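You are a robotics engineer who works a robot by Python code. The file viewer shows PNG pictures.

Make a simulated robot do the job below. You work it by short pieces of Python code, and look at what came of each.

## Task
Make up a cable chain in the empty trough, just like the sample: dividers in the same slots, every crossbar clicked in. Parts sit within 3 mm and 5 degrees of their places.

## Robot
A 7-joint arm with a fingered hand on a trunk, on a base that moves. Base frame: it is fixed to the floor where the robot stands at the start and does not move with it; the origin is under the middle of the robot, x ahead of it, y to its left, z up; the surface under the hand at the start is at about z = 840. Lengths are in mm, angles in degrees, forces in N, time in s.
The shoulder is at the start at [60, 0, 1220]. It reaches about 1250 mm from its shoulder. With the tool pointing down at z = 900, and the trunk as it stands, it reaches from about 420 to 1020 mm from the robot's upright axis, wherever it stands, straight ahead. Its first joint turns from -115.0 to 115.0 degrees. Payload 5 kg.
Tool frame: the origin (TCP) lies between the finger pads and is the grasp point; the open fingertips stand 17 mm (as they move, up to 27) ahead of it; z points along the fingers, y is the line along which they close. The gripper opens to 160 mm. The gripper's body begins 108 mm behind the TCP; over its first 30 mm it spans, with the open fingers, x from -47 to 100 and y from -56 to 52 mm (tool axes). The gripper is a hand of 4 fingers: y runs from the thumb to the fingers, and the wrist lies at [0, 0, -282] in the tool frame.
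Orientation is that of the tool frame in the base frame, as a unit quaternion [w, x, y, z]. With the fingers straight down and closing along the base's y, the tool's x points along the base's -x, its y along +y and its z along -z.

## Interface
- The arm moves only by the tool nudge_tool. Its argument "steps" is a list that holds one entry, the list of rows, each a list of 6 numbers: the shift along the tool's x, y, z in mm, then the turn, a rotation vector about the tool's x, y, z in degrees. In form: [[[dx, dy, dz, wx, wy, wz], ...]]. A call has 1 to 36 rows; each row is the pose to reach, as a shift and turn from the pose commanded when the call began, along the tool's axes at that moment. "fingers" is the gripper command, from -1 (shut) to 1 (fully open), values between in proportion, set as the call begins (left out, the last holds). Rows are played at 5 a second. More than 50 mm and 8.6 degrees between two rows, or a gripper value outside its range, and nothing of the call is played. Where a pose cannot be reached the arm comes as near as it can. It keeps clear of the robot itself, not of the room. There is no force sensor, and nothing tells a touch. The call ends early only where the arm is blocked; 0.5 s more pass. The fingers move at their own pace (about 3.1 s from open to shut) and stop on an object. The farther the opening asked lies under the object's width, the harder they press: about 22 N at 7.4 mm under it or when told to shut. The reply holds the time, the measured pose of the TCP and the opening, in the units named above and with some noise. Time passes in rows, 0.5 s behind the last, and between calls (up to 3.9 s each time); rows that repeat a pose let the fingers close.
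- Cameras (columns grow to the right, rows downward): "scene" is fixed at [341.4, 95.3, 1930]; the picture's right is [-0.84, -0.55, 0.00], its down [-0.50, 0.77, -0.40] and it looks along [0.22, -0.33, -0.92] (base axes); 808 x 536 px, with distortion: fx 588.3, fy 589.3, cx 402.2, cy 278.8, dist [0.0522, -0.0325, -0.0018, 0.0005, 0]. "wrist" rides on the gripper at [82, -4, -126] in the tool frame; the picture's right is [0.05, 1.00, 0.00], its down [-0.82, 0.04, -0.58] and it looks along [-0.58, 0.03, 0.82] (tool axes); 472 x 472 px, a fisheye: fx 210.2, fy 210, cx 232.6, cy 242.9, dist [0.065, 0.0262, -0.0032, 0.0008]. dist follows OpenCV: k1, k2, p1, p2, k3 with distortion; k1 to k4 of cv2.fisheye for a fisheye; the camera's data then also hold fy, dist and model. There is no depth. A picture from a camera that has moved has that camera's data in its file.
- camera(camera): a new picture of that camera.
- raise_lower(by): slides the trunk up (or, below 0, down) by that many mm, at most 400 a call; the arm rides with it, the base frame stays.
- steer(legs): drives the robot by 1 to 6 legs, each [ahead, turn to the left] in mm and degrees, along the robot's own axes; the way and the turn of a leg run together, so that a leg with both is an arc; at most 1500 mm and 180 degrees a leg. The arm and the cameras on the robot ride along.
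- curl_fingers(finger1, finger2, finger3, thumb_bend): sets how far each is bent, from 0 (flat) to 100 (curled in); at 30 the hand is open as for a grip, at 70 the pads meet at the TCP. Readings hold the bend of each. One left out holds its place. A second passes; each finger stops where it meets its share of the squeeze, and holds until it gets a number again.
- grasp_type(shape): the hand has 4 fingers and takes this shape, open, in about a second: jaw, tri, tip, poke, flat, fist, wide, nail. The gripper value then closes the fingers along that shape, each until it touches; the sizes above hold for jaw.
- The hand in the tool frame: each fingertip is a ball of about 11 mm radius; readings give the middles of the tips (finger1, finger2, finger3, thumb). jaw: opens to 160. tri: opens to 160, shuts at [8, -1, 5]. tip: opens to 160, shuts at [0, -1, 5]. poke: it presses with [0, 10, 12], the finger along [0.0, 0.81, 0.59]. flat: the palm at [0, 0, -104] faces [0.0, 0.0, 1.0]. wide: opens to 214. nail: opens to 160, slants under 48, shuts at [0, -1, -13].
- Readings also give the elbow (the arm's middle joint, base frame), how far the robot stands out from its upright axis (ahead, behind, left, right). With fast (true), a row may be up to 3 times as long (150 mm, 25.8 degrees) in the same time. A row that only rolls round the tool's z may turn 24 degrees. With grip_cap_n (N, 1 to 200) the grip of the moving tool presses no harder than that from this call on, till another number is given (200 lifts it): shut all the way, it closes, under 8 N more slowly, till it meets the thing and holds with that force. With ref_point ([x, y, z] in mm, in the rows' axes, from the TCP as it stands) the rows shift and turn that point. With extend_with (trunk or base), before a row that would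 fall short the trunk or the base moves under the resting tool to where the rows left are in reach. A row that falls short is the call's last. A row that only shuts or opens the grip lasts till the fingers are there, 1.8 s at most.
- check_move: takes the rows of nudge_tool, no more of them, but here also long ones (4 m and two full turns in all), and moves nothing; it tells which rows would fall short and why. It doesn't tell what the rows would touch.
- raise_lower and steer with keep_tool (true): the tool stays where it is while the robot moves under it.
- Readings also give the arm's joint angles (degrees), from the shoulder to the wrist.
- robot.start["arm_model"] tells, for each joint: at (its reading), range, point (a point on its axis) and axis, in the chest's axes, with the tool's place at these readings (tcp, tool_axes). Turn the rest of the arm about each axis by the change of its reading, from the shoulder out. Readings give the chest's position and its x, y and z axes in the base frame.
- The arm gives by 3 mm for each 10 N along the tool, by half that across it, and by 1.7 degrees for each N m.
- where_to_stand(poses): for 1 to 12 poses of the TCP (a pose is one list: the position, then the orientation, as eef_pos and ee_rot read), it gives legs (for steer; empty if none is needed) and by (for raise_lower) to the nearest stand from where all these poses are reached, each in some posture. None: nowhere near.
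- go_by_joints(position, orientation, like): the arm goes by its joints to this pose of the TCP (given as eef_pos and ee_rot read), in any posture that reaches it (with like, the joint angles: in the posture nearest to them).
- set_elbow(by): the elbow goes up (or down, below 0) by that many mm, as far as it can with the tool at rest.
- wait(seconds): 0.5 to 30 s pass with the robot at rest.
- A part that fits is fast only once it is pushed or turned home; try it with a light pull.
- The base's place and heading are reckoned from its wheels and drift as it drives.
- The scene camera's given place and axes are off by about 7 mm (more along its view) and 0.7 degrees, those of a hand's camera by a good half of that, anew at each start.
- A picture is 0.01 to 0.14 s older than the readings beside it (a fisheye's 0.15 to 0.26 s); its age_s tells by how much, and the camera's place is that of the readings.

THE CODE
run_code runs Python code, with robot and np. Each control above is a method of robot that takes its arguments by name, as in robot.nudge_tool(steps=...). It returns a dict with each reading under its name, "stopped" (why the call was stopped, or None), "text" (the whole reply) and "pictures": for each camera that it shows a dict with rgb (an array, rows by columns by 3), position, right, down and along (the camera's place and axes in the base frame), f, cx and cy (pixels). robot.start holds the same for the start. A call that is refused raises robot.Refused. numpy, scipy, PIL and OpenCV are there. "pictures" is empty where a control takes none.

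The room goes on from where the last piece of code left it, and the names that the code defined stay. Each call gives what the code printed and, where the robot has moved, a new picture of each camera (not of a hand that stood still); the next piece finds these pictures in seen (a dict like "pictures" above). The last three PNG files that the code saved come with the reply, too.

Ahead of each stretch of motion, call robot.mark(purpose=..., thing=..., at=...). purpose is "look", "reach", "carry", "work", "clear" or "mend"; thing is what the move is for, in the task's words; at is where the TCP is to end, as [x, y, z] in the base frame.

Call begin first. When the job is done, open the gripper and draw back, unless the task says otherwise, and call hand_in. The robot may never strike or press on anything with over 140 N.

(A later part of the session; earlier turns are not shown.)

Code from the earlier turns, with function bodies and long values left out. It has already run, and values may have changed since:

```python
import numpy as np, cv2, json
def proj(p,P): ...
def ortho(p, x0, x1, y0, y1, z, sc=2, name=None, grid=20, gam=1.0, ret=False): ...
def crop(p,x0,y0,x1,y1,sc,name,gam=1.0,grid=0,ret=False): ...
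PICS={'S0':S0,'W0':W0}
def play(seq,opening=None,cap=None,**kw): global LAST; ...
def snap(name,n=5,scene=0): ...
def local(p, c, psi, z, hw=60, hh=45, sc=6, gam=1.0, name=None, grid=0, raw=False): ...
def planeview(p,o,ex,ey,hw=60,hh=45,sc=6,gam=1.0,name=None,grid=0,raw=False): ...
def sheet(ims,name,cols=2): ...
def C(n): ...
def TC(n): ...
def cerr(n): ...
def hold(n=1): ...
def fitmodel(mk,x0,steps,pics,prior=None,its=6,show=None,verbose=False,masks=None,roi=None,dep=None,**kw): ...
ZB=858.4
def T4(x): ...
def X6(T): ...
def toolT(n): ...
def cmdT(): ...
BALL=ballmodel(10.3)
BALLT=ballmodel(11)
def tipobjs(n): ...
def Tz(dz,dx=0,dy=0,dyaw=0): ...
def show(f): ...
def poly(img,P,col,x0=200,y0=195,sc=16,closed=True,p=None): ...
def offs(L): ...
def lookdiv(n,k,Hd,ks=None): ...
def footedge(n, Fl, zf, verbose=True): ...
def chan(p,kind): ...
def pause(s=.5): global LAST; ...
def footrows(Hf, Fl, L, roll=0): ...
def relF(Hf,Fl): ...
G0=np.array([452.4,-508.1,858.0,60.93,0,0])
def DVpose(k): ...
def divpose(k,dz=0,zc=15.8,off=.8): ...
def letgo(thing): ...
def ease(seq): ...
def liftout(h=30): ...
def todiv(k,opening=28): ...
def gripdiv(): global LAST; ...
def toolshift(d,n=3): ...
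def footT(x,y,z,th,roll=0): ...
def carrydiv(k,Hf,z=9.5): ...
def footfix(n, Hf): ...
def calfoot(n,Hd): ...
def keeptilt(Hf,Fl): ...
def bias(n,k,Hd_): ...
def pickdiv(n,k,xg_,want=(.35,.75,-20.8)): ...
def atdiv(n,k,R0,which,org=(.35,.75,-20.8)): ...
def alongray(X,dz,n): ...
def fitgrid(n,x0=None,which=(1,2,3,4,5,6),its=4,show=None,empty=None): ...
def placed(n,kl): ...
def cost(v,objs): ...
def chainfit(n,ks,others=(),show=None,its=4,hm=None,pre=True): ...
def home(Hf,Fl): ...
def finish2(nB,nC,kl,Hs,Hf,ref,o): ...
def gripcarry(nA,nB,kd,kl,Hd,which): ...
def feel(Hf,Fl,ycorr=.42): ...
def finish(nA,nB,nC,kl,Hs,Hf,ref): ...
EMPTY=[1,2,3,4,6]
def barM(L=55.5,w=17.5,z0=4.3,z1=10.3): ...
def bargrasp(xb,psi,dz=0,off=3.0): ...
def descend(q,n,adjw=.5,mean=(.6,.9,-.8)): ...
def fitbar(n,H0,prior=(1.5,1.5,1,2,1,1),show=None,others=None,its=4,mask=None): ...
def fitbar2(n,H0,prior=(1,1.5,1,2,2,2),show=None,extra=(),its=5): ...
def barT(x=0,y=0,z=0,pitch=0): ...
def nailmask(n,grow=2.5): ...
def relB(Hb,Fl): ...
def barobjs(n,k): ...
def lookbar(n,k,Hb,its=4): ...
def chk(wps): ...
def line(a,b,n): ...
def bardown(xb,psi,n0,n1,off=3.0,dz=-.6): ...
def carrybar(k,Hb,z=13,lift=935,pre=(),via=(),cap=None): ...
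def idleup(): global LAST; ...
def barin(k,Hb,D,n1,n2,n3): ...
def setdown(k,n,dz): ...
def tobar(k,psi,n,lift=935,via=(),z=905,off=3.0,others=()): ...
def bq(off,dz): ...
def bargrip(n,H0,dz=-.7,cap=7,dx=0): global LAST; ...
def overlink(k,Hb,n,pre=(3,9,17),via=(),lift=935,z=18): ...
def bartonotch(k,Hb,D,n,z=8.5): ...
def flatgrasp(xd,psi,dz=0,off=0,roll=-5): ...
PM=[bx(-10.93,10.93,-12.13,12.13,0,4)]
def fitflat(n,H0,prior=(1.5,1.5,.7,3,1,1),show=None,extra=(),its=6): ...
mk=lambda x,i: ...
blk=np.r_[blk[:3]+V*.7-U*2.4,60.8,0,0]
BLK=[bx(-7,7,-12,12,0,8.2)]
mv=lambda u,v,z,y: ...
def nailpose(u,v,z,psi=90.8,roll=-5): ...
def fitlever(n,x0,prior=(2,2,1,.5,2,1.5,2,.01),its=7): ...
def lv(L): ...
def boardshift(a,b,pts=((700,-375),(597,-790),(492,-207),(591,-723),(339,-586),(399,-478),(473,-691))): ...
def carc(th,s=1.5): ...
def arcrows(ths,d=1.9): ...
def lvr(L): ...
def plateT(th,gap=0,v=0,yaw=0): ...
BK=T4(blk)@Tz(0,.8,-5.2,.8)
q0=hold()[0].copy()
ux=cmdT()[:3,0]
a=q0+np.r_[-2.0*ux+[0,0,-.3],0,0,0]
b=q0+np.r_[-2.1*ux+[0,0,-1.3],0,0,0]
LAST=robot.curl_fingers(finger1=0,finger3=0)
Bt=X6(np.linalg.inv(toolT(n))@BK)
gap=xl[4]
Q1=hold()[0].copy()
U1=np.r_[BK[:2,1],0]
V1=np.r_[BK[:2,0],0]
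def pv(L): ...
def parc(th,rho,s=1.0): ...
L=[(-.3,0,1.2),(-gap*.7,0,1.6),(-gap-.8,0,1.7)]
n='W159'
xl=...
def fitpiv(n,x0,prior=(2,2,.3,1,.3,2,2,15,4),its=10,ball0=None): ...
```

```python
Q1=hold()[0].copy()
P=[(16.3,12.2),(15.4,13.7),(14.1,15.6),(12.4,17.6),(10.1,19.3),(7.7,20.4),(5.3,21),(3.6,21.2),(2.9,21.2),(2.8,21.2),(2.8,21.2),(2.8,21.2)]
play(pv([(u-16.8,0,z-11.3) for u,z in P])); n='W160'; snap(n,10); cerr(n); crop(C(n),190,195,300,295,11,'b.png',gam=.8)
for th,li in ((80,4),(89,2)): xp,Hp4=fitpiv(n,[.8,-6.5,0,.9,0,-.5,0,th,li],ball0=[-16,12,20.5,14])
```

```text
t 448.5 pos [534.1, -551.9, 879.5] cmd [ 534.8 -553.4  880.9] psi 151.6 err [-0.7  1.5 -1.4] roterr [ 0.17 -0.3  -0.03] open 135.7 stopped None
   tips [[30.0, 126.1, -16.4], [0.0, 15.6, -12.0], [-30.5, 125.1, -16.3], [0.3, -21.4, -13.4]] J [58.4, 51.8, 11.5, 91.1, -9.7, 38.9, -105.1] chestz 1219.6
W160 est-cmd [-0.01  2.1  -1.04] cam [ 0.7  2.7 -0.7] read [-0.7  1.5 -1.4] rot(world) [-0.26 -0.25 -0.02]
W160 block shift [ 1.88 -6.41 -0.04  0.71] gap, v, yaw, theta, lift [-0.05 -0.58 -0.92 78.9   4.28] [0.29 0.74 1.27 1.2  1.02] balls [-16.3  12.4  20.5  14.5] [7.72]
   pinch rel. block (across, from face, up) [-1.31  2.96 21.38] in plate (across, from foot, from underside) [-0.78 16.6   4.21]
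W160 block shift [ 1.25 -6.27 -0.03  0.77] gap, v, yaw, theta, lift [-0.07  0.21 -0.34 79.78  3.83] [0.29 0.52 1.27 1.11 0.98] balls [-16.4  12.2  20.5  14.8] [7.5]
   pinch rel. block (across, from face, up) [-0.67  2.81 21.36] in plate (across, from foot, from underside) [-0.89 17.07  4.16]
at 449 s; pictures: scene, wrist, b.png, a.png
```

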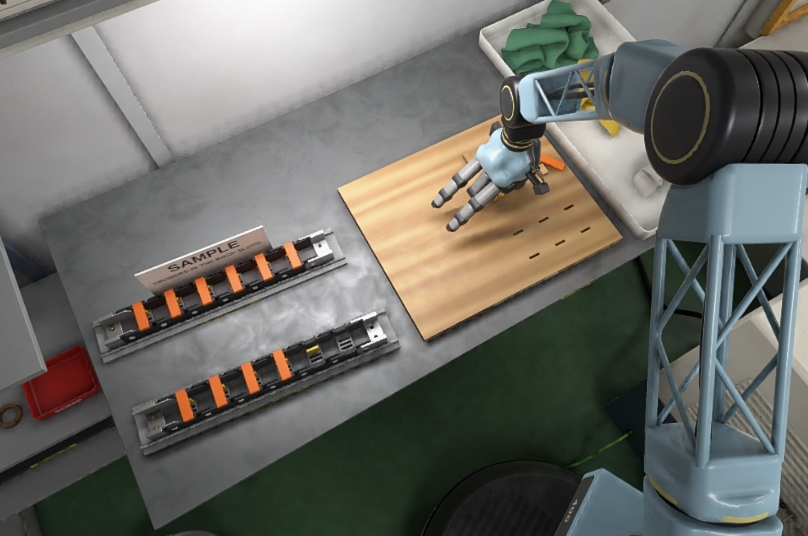

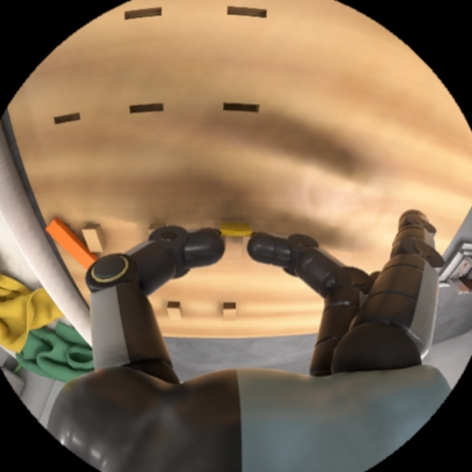

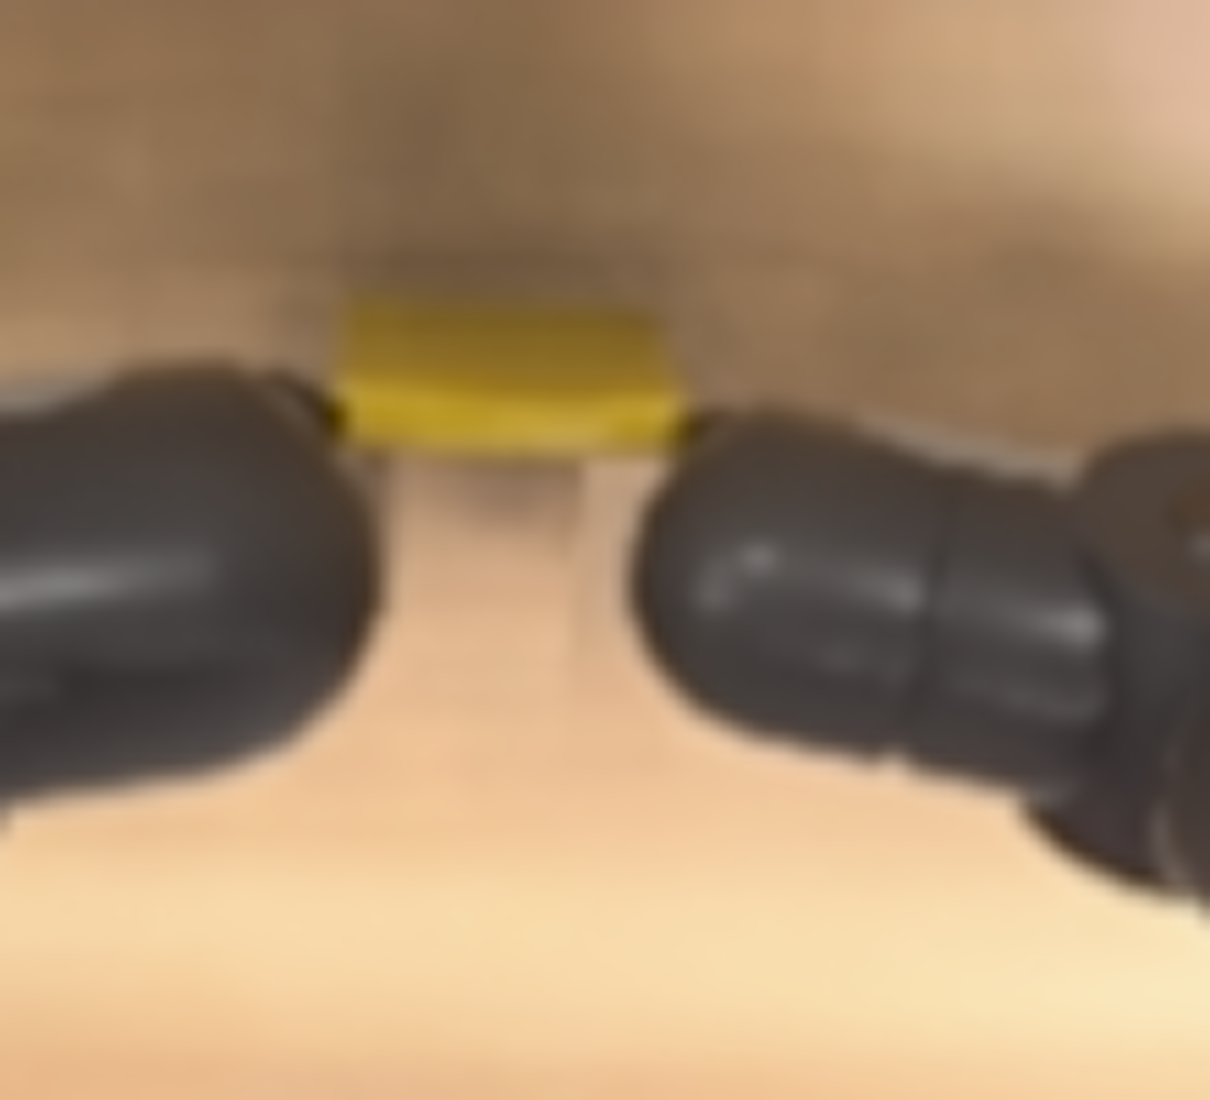

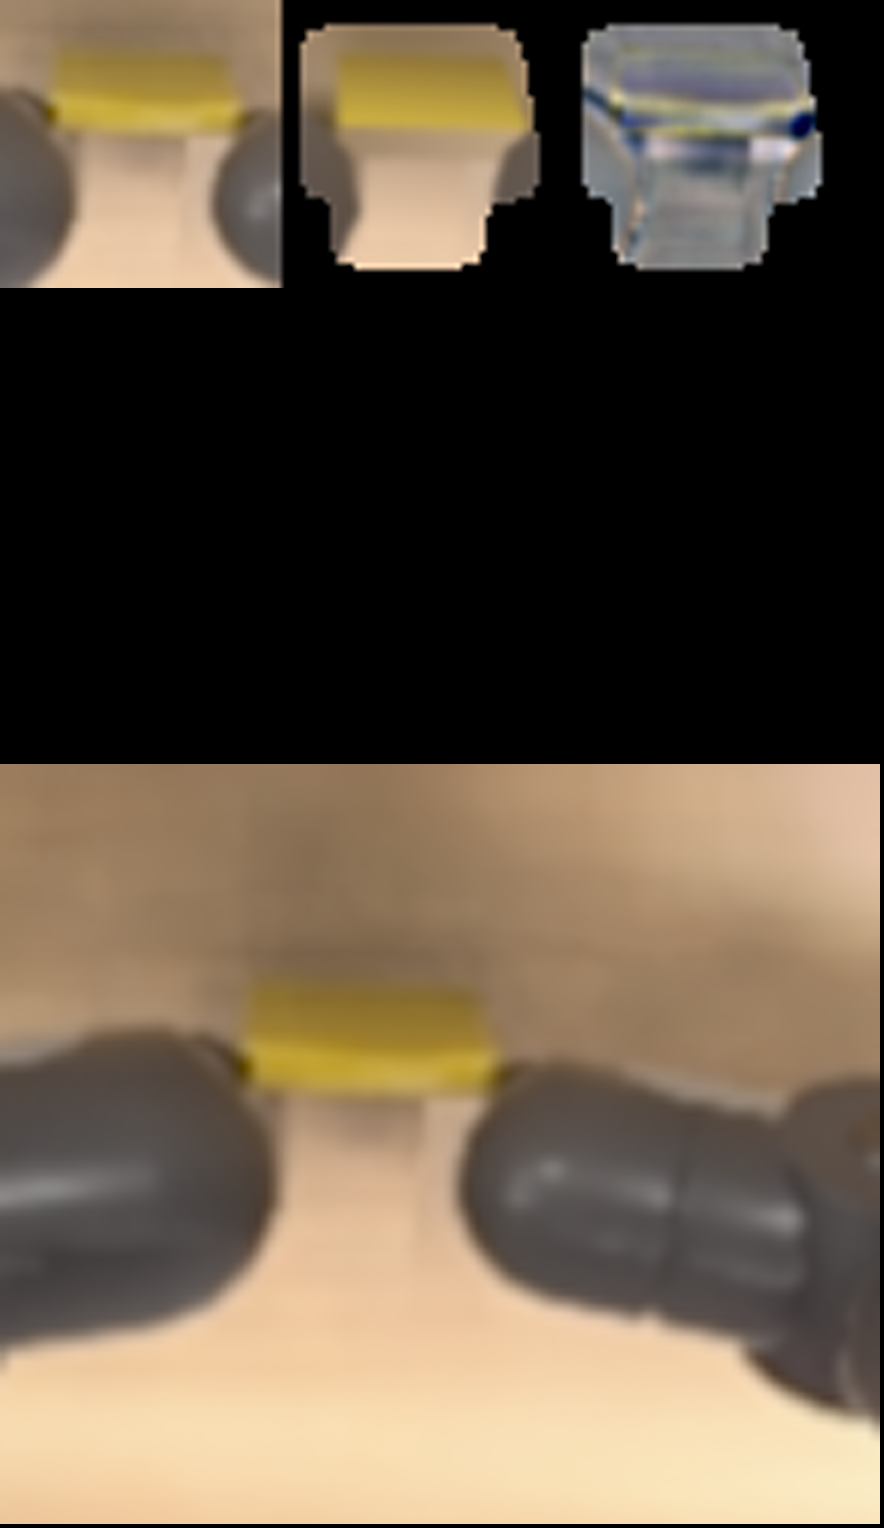

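```python
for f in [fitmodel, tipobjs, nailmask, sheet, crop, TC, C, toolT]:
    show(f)
from PIL import Image
im=PICS['W160']['rgb']; print(im.shape, im.dtype)
sheet([crop(C('W160'),170,170,320,320,6,None,gam=.7,ret=True), crop(C('W159'),170,170,320,320,6,None,gam=.7,ret=True)],'a.png',2)
```

```text
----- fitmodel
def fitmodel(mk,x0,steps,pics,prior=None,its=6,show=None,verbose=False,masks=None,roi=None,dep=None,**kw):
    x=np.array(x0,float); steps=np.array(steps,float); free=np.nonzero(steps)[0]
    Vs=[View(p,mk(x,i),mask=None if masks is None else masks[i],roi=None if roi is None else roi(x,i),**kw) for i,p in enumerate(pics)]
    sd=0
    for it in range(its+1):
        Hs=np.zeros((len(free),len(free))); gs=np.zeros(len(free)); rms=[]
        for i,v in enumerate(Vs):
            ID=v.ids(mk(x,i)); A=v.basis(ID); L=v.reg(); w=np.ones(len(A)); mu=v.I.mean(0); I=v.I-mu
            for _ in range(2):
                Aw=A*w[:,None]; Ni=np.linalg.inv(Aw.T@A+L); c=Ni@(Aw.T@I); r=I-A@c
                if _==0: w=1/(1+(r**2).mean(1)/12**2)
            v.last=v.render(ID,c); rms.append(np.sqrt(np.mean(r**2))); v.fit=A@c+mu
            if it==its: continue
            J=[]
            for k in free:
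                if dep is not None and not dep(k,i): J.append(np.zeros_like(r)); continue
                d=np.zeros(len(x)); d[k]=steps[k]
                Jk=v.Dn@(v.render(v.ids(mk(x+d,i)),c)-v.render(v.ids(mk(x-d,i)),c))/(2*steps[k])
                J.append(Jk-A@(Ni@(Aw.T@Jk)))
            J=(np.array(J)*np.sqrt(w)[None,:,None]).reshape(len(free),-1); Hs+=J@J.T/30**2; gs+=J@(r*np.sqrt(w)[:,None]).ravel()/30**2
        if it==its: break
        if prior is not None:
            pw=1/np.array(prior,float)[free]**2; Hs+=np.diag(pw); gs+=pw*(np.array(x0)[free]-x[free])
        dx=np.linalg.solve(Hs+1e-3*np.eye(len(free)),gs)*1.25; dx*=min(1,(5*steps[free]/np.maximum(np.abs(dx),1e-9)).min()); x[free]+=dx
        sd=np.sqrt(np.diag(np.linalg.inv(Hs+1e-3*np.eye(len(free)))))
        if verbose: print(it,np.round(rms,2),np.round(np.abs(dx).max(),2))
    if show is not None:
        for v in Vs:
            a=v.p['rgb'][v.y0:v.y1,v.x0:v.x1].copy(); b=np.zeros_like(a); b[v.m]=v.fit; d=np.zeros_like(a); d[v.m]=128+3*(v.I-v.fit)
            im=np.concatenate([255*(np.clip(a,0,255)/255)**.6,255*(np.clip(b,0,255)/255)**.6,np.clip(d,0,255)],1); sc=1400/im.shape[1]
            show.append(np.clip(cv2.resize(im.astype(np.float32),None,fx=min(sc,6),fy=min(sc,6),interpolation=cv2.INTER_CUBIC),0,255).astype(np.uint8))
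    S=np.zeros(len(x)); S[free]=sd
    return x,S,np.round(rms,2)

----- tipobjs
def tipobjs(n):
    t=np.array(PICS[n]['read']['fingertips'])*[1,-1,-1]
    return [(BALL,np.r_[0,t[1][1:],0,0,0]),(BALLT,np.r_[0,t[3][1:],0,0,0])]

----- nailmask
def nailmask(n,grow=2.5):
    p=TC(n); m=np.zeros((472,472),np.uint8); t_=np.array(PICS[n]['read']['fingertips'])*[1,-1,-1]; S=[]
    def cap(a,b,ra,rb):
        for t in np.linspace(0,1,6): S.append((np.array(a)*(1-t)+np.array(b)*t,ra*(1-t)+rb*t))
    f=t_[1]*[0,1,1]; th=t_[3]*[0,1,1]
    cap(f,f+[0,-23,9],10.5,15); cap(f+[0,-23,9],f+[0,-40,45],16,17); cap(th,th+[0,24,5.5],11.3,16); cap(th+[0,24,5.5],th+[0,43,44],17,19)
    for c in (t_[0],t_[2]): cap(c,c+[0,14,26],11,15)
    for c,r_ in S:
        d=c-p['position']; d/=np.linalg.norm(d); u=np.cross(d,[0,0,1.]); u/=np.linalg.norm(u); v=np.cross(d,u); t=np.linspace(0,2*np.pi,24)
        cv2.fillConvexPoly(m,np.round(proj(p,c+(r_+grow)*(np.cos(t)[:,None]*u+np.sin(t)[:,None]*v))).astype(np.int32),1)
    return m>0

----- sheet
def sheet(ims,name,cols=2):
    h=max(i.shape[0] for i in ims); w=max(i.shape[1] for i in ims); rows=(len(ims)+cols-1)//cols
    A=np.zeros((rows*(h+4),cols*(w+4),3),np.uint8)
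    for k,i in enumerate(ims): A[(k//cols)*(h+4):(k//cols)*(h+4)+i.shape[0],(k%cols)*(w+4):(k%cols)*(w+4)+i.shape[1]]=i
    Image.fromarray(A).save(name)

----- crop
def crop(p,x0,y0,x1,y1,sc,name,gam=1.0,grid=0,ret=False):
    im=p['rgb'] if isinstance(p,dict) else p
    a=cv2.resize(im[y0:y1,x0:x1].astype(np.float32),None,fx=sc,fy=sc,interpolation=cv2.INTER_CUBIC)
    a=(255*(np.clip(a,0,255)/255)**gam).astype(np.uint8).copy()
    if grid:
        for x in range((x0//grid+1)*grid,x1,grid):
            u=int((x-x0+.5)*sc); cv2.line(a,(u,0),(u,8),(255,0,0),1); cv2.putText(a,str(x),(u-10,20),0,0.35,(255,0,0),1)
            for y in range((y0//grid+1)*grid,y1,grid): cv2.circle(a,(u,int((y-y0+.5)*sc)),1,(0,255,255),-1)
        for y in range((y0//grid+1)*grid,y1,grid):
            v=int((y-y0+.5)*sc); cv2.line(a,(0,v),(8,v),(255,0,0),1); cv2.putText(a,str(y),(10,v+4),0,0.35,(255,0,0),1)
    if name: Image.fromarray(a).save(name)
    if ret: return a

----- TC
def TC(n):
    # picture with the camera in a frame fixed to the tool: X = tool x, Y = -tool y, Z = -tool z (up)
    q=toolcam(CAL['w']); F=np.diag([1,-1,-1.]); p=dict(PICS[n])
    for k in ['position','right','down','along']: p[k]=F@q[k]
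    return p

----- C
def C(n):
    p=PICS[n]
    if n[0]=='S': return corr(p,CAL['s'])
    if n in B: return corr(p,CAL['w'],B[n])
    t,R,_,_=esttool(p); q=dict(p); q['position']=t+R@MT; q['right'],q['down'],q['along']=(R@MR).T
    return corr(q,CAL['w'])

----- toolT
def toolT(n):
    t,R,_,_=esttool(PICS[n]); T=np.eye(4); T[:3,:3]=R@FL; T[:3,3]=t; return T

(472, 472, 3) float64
at 449 s; pictures: a.png
```

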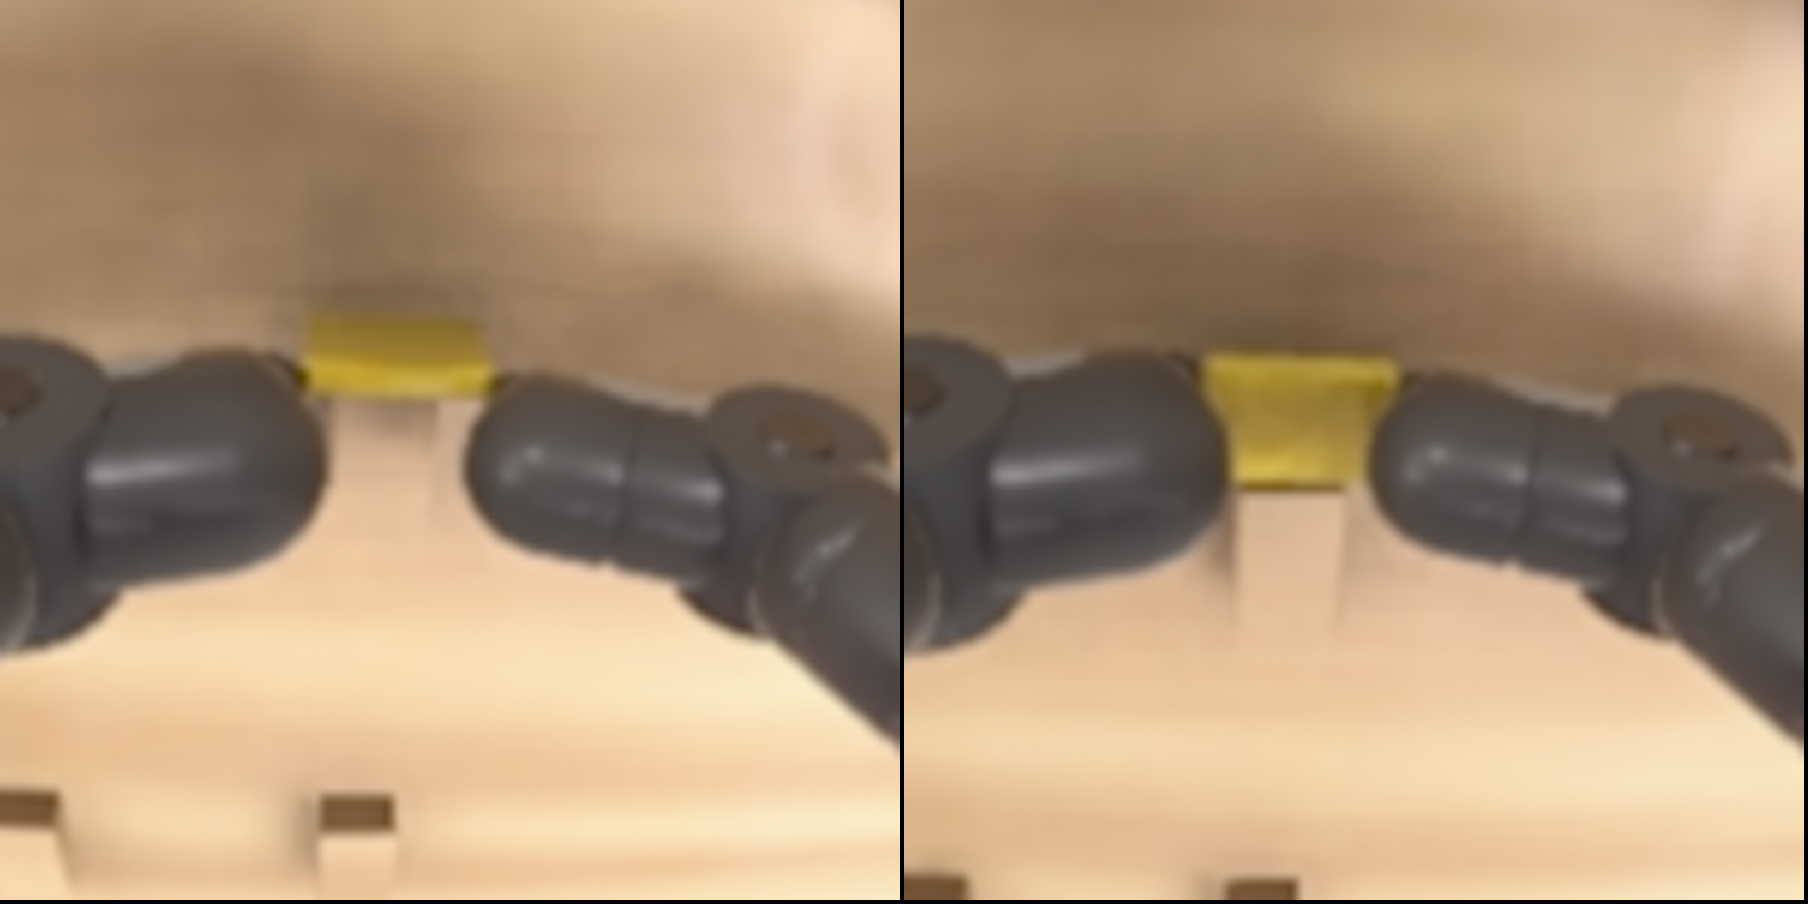

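```python
for th,lf,gap in [(65,0,.9),(72,0,.9),(72,2,3)]:
    x,Hp=fitpiv('W160',[1.2,-6.4,0,.9,gap,-.5,0,th,lf],ball0=[-16,12,20.5,14],its=12)
    print(X6(Hp).round(2))
```

```text
W160 block shift [  1.33 -11.11   0.06   0.2 ] gap, v, yaw, theta, lift [ 0.94 -1.04 -0.01 64.51 -3.94] [0.29 0.63 1.23 1.54 0.96] balls [-16.1  12.3  20.6  15.2] [6.15]
   pinch rel. block (across, from face, up) [-0.88  7.64 21.27] in plate (across, from foot, from underside) [ 0.16 24.1   8.06]
[  2.21   3.4  -14.23 -90.59   3.09  64.82]
W160 block shift [ 1.28 -6.75 -0.1   0.18] gap, v, yaw, theta, lift [ 0.76 -0.5  -1.69 72.89  3.18] [0.29 0.46 0.99 1.04 0.89] balls [-16.2   9.5  20.6  15.2] [5.79]
   pinch rel. block (across, from face, up) [-0.84  3.28 21.44] in plate (across, from foot, from underside) [-0.42 17.06  6.63]
[  4.9    2.25  -6.66 -92.29   3.1   73.12]
W160 block shift [ 1.23 -6.27 -0.06  0.65] gap, v, yaw, theta, lift [ 2.91 -0.36 -2.05 78.18  3.48] [0.29 0.45 1.01 1.12 0.83] balls [-16.2   9.5  20.6  15.2] [6.06]
   pinch rel. block (across, from face, up) [-0.67  2.81 21.39] in plate (across, from foot, from underside) [-0.31 16.71  7.61]
[  6.54   2.27  -6.02 -92.18   3.1   78.41]
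at 449 s; pictures: a.png
```

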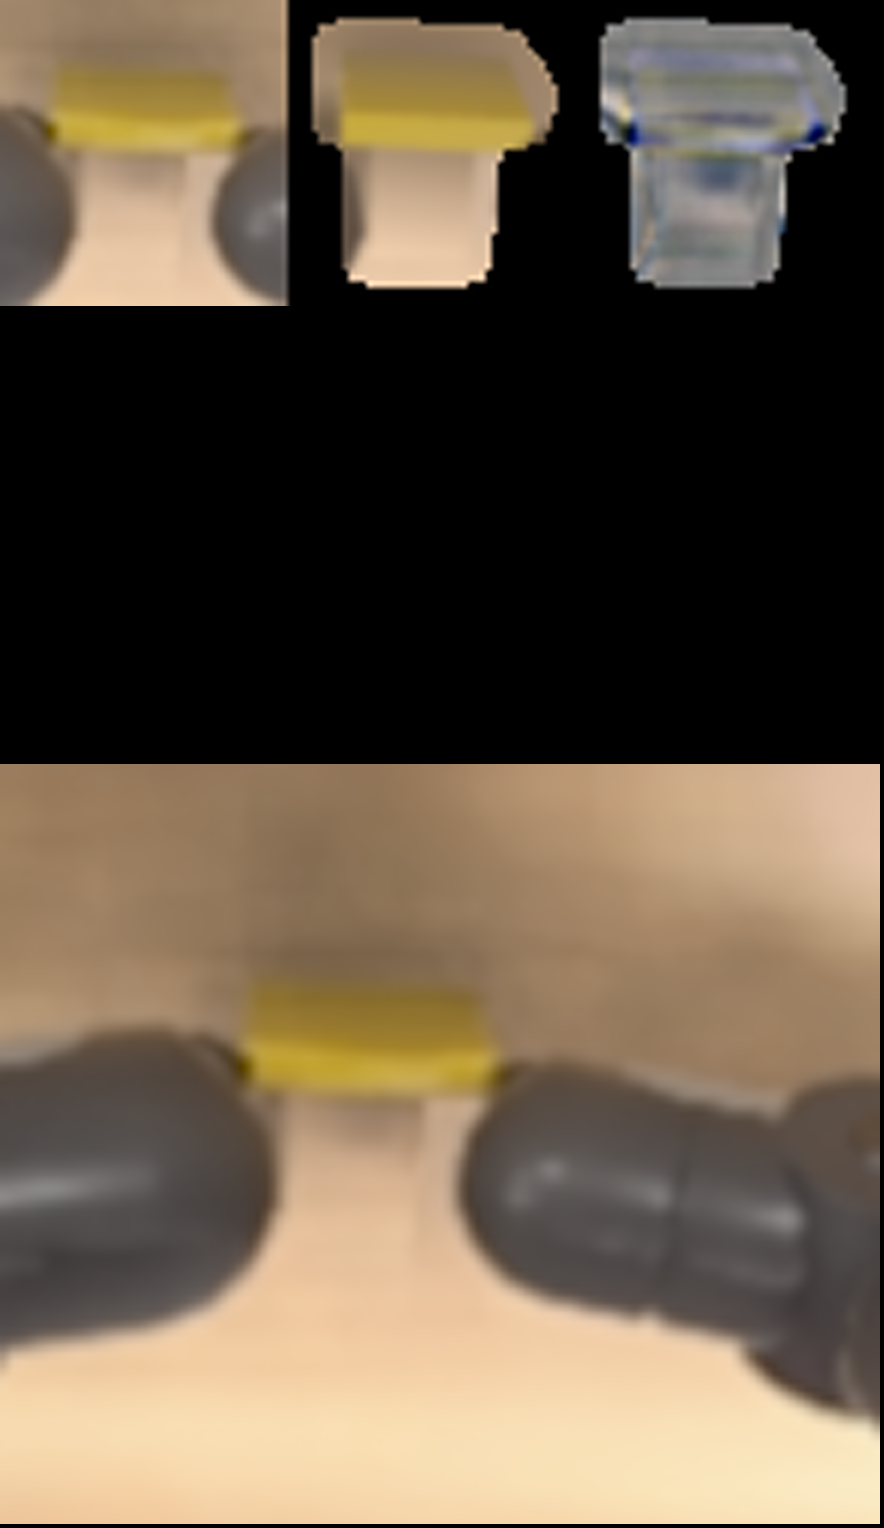

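```python
snap('W161',14,scene=6)
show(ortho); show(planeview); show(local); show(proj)
print([k for k in PICS if k[0]=='S'][-12:])
print({k:v for k,v in PICS['W161']['read'].items() if k in('eef_pos','opening','fingertips','bend','ee_rot')})
Image.fromarray(np.clip(PICS['SW161']['rgb'],0,255).astype(np.uint8)).resize((1616,1072),Image.BICUBIC).save('b.png')
crop(C('W161'),0,0,472,472,3,'a.png',gam=.8)
```

```text
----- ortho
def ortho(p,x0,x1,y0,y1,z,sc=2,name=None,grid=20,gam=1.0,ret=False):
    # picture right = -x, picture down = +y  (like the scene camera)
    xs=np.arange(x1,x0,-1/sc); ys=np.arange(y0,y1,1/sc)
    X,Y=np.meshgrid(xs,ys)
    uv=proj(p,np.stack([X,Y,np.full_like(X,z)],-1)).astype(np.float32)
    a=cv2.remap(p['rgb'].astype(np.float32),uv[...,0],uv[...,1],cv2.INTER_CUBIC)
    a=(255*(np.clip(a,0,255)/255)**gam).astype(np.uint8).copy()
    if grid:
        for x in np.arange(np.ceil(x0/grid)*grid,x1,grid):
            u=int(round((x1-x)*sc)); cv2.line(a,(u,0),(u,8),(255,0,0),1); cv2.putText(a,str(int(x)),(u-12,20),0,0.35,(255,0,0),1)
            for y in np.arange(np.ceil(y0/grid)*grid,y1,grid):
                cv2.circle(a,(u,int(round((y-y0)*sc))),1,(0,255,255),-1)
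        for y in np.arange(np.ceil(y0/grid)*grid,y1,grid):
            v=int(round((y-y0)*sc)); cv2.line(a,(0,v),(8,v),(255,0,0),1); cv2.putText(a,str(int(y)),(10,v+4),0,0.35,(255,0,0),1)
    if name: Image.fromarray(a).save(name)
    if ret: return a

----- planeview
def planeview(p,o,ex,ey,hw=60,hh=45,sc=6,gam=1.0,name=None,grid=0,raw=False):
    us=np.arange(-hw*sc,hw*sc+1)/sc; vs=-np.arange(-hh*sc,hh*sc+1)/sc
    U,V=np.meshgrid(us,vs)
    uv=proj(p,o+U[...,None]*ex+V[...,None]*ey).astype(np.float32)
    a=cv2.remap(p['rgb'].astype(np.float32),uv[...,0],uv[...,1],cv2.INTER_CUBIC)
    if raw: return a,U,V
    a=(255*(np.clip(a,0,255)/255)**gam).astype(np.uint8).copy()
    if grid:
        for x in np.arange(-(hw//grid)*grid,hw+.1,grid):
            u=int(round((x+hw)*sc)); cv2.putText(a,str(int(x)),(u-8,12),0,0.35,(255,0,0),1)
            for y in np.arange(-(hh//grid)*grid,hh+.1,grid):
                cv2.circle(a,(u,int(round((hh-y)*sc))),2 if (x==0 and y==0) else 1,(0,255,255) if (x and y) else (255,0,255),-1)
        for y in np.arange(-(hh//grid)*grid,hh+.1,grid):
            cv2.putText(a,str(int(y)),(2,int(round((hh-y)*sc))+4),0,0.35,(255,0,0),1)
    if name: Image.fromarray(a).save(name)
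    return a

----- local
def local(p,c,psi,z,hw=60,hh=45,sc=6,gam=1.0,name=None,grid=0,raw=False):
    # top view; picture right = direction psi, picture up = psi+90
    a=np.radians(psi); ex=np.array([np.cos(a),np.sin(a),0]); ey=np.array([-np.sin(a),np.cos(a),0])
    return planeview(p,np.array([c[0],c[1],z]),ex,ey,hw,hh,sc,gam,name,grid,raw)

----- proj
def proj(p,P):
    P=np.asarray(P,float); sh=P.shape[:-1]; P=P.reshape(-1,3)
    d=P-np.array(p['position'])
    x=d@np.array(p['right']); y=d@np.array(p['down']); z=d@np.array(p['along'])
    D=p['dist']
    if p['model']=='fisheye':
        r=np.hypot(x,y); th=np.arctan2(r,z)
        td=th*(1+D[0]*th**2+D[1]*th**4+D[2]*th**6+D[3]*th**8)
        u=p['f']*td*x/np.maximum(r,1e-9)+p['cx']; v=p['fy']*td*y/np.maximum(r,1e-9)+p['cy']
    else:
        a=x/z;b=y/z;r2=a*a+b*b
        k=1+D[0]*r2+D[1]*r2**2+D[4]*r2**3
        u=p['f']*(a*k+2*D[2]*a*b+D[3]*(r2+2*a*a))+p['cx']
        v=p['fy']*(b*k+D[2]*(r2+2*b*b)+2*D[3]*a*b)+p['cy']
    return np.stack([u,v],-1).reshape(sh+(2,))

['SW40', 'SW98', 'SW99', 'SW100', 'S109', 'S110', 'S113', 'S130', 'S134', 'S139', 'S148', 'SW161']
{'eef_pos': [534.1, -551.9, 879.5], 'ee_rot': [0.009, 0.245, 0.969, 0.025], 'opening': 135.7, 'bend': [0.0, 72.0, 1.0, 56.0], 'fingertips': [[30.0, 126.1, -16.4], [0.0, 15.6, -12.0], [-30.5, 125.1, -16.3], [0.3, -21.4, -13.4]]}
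at 449 s; pictures: b.png, a.png
```

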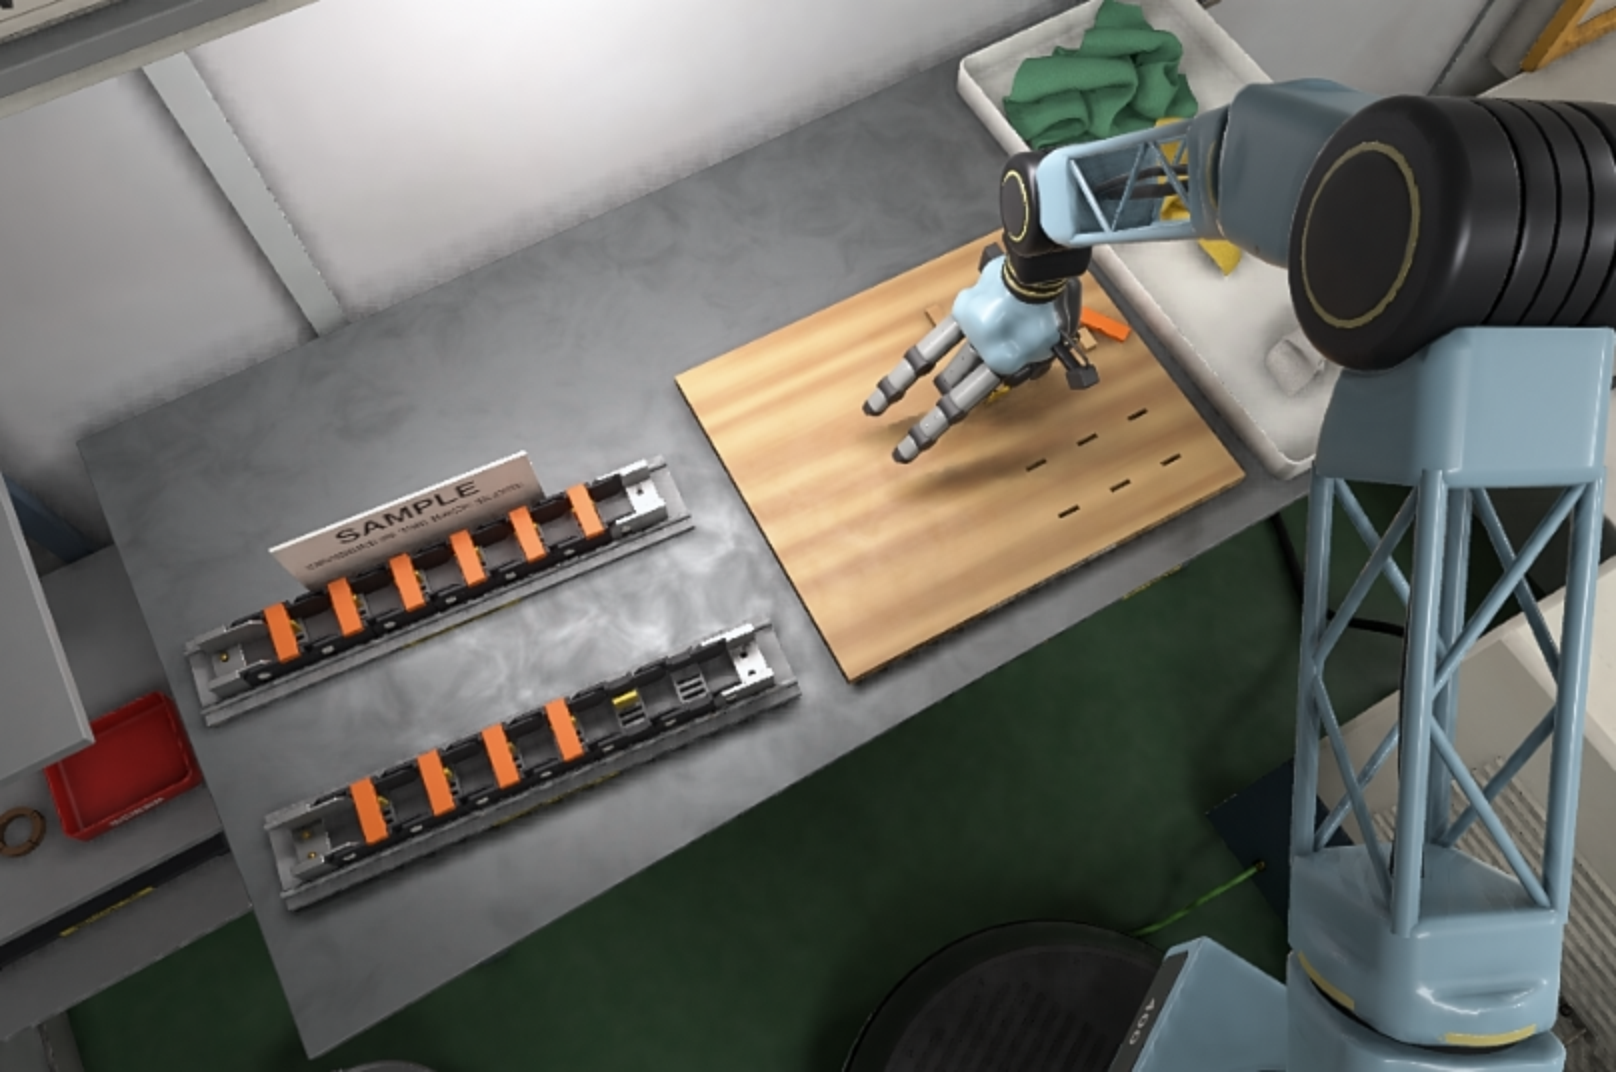

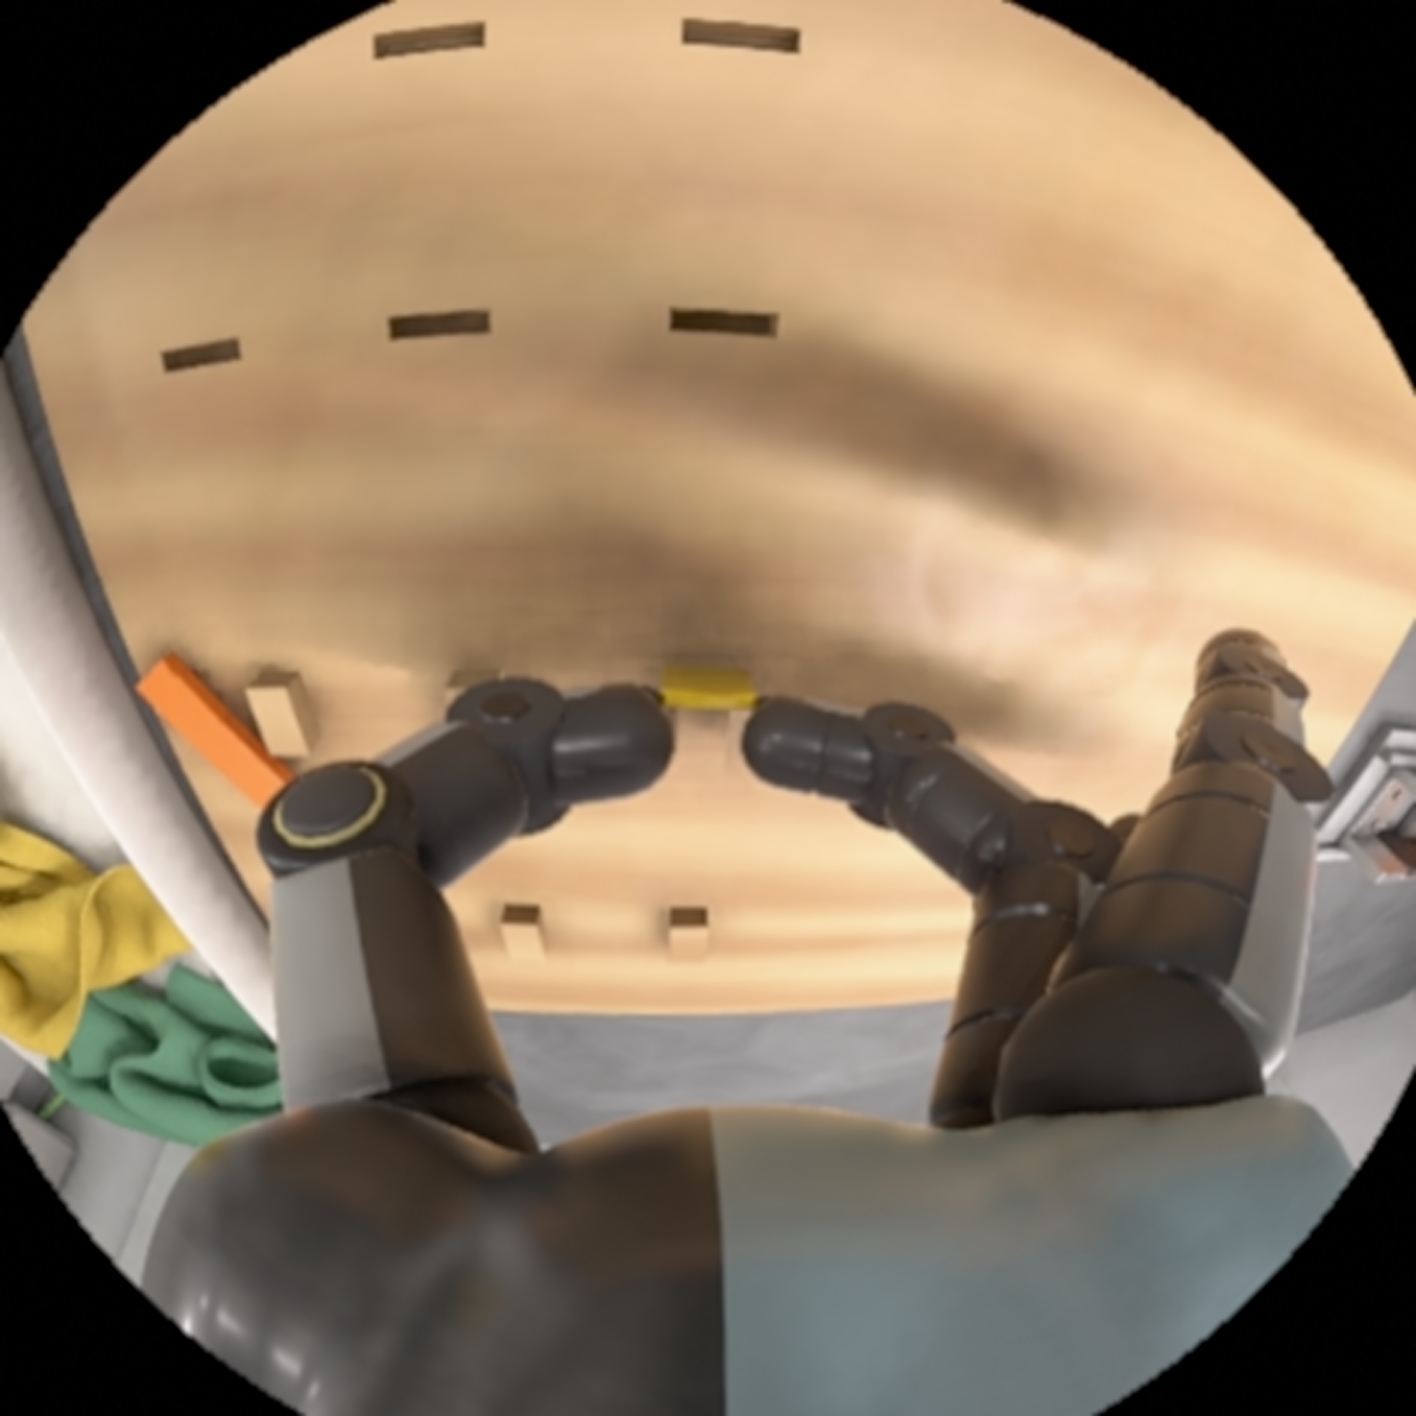

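```python
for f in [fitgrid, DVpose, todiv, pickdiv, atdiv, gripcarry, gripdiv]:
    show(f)
print(G0, EMPTY)
crop(C('SW161'),470,175,530,220,16,'a.png',gam=.7,grid=10)
```

```text
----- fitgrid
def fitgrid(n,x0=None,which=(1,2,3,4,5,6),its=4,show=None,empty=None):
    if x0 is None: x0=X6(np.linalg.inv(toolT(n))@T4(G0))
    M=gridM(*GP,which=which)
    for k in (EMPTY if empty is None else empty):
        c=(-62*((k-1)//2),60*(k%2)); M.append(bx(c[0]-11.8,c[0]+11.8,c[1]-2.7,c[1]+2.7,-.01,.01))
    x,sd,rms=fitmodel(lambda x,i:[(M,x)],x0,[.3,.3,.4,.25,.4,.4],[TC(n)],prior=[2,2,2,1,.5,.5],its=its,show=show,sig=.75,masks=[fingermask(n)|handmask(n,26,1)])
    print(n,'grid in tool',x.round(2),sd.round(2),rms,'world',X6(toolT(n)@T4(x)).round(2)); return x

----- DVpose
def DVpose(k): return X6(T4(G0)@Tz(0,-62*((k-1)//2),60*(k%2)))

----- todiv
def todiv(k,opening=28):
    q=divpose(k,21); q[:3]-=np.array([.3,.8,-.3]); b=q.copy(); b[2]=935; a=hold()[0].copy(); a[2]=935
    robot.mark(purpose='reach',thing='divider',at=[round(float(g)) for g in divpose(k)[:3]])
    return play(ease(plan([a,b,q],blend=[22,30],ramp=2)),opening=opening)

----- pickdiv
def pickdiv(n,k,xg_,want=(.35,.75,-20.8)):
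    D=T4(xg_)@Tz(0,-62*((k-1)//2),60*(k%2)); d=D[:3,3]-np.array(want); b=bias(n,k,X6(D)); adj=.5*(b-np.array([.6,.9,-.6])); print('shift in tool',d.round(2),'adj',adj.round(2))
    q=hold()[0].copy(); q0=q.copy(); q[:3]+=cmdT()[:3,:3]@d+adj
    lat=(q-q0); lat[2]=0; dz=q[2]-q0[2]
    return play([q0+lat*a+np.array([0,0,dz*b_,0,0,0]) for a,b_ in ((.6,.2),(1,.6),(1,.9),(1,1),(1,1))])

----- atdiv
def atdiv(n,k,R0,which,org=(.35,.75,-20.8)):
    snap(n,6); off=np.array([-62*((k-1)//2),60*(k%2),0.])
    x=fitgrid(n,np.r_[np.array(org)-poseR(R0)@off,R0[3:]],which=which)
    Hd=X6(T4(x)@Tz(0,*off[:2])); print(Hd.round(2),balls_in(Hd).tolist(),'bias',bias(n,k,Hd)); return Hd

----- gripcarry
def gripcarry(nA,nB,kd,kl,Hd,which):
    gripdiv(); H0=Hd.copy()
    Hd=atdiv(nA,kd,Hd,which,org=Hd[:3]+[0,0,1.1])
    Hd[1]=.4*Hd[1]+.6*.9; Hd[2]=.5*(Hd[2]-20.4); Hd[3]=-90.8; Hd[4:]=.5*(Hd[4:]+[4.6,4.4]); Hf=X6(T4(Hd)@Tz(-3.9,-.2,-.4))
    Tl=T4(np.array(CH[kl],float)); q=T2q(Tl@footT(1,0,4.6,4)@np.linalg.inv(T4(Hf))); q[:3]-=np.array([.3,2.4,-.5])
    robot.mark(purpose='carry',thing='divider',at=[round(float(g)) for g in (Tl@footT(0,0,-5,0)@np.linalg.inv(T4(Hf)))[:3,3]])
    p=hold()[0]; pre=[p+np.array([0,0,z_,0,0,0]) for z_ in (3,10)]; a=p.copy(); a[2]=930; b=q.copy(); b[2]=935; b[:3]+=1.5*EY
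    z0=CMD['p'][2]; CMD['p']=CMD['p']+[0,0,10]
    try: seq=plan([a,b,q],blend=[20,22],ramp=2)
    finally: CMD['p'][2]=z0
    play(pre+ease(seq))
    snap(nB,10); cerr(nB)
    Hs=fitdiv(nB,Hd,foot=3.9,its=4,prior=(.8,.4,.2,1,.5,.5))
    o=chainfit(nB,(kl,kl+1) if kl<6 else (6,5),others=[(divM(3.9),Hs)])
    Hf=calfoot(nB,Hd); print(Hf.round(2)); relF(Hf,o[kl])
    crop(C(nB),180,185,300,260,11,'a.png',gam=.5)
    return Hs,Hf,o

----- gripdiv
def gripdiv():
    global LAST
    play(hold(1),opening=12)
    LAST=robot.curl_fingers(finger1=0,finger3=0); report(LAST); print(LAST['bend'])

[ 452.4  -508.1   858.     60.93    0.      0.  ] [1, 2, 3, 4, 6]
at 449 s; pictures: a.png
```

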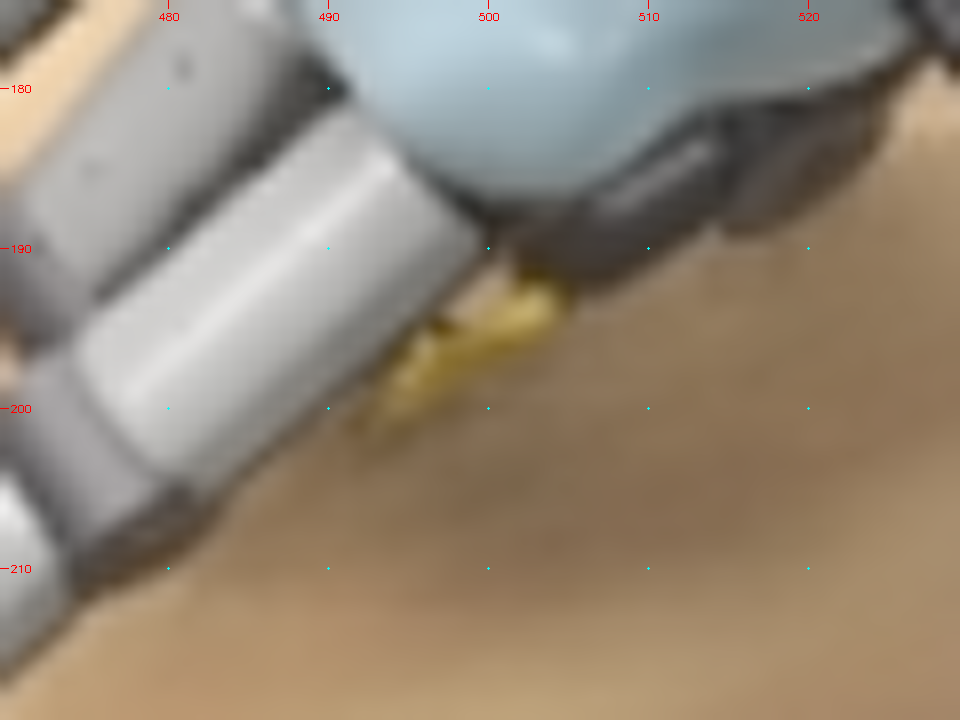

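```python
def slotc(n,k,G,hw=18,hh=9):
    c=(T4(G)@Tz(0,-62*((k-1)//2),60*(k%2)))[:3,3]
    for it in range(2):
        a,Uu,Vv=local(C(n),c,G[3],ZB,hw,hh,4,raw=True); g=a.mean(2)
        if g.min()<8: return None
        bg=np.median(np.r_[g[0],g[-1],g[:,0],g[:,-1]]); lo=np.percentile(g,8); w=np.clip((bg-g)/(bg-lo),0,1); w=np.clip((w-.3)/.4,0,1)
        u=(w*Uu).sum()/w.sum(); v=(w*Vv).sum()/w.sum(); an=np.radians(G[3]); c=c+u*np.array([np.cos(an),np.sin(an),0])+v*np.array([-np.sin(an),np.cos(an),0])
    return c[:2], w.sum()/16
Gs=G0+[5,-3,0,.9,0,0]
for k in range(1,7): print(k,DVpose(k)[:2].round(1))
for n in ['W150','W155','W157','W158','W159','W160','W161']:
    out=[]
    for k in range(1,7):
        r=slotc(n,k,Gs)
        out.append(None if r is None else (np.round(r[0]-DVpose(k)[:2],1).tolist(),round(r[1])))
    print(n,out)
```

```text
1 [ 400.  -478.9]
2 [ 452.4 -508.1]
3 [ 369.8 -533.1]
4 [ 422.3 -562.3]
5 [ 339.7 -587.3]
6 [ 392.2 -616.5]
W150 [([4.3, -4.6], 115), ([4.6, -4.2], 119), ([4.7, -5.0], 112), ([3.8, -12.5], 193), ([5.2, -5.0], 110), ([3.1, -8.8], 217)]
W155 [([5.7, -3.5], 115), ([6.0, -3.0], 120), ([6.2, -3.8], 111), ([6.6, -3.2], 113), ([6.6, -4.1], 107), ([5.0, -9.4], 358)]
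W157 [([5.6, -3.2], 119), ([5.9, -2.8], 113), ([6.0, -3.8], 120), ([6.4, -3.6], 118), None, ([6.8, -4.0], 114)]
W158 [([5.9, -3.8], 118), ([5.5, -3.1], 110), ([6.6, -3.7], 117), ([6.4, -3.1], 113), None, ([7.1, -2.9], 113)]
W159 [([5.2, -4.5], 118), ([5.1, -3.9], 107), ([5.8, -4.8], 118), ([5.9, -4.2], 115), None, ([6.5, -4.5], 110)]
W160 [None, ([5.6, -3.9], 108), None, ([6.2, -4.1], 115), None, ([6.8, -4.5], 115)]
W161 [None, ([5.6, -3.9], 108), None, ([6.2, -4.1], 115), None, ([6.8, -4.5], 115)]
at 449 s; pictures: none, as the robot has not moved
```

```python
im=PICS['W161']['rgb']
Y=im@[.299,.587,.114]; Bc=(im[...,0]+im[...,1])/2-im[...,2]
def big(a,lo,hi,x0=210,x1=265,y0=213,y1=250,sc=16):
    b=cv2.resize(np.clip((a[y0:y1,x0:x1]-lo)/(hi-lo),0,1).astype(np.float32)*255,None,fx=sc,fy=sc,interpolation=cv2.INTER_CUBIC)
    return np.dstack([np.clip(b,0,255).astype(np.uint8)]*3)
sheet([big(Y,40,190),big(Bc,0,130),big(im[...,2],0,130),crop(C('W161'),210,213,265,250,16,None,gam=.8,ret=True,grid=5)],'a.png',2)
np.set_printoptions(linewidth=250)
print(np.round(Y[218:240,[224,228,232,236,240,244,248]]).astype(int).T)
print(np.round(im[218:240,[224,228,232,236,240,244,248],2]).astype(int).T)
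```

```text
[[ 72  73  74  75  77  80  81  85  89  92  96 108 123 130 125 121 111  94  78  76  81  84]
 [ 69  69  71  72  74  76  76  81  85  89  94 103 117 131 132 129 126 119 111 110 116 121]
 [ 69  69  70  70  73  75  76  81  84  87  91  97 107 122 128 130 130 121 106  99 104 110]
 [ 69  71  71  72  74  75  76  80  83  86  90  94 101 118 132 137 136 125 106  93  96 101]
 [ 72  73  74  76  76  76  76  81  83  86  90  93  99 114 129 138 140 131 110  96 100 107]
 [ 77  75  76  77  76  75  75  80  83  86  90  94 101 117 131 136 135 127 125 139 143 142]
 [ 81  81  82  82  81  77  74  78  82  86  91  96 105 124 132 126 117 112 118 140 142 128]]
[[ 45  44  43  37  30  26  21  23  24  25  22  23  26  26  21  24  31  36  40  48  57  59]
 [ 42  42  41  37  32  25  20  22  23  23  22  20  23  26  24  26  34  47  59  70  79  83]
 [ 42  42  41  37  32  26  21  21  22  22  21  18  17  22  23  25  34  44  51  60  71  76]
 [ 42  43  43  40  33  26  21  21  21  22  22  20  18  24  30  34  40  48  50  55  65  70]
 [ 45  46  46  44  37  28  21  21  21  22  22  20  18  23  31  39  49  57  56  57  66  74]
 [ 49  47  48  46  39  29  22  22  22  22  22  21  19  24  31  37  45  54  69  96 104 104]
 [ 51  51  52  51  46  36  27  25  25  24  24  22  21  28  28  24  28  41  65  98 106  96]]
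at 449 s; pictures: a.png
```

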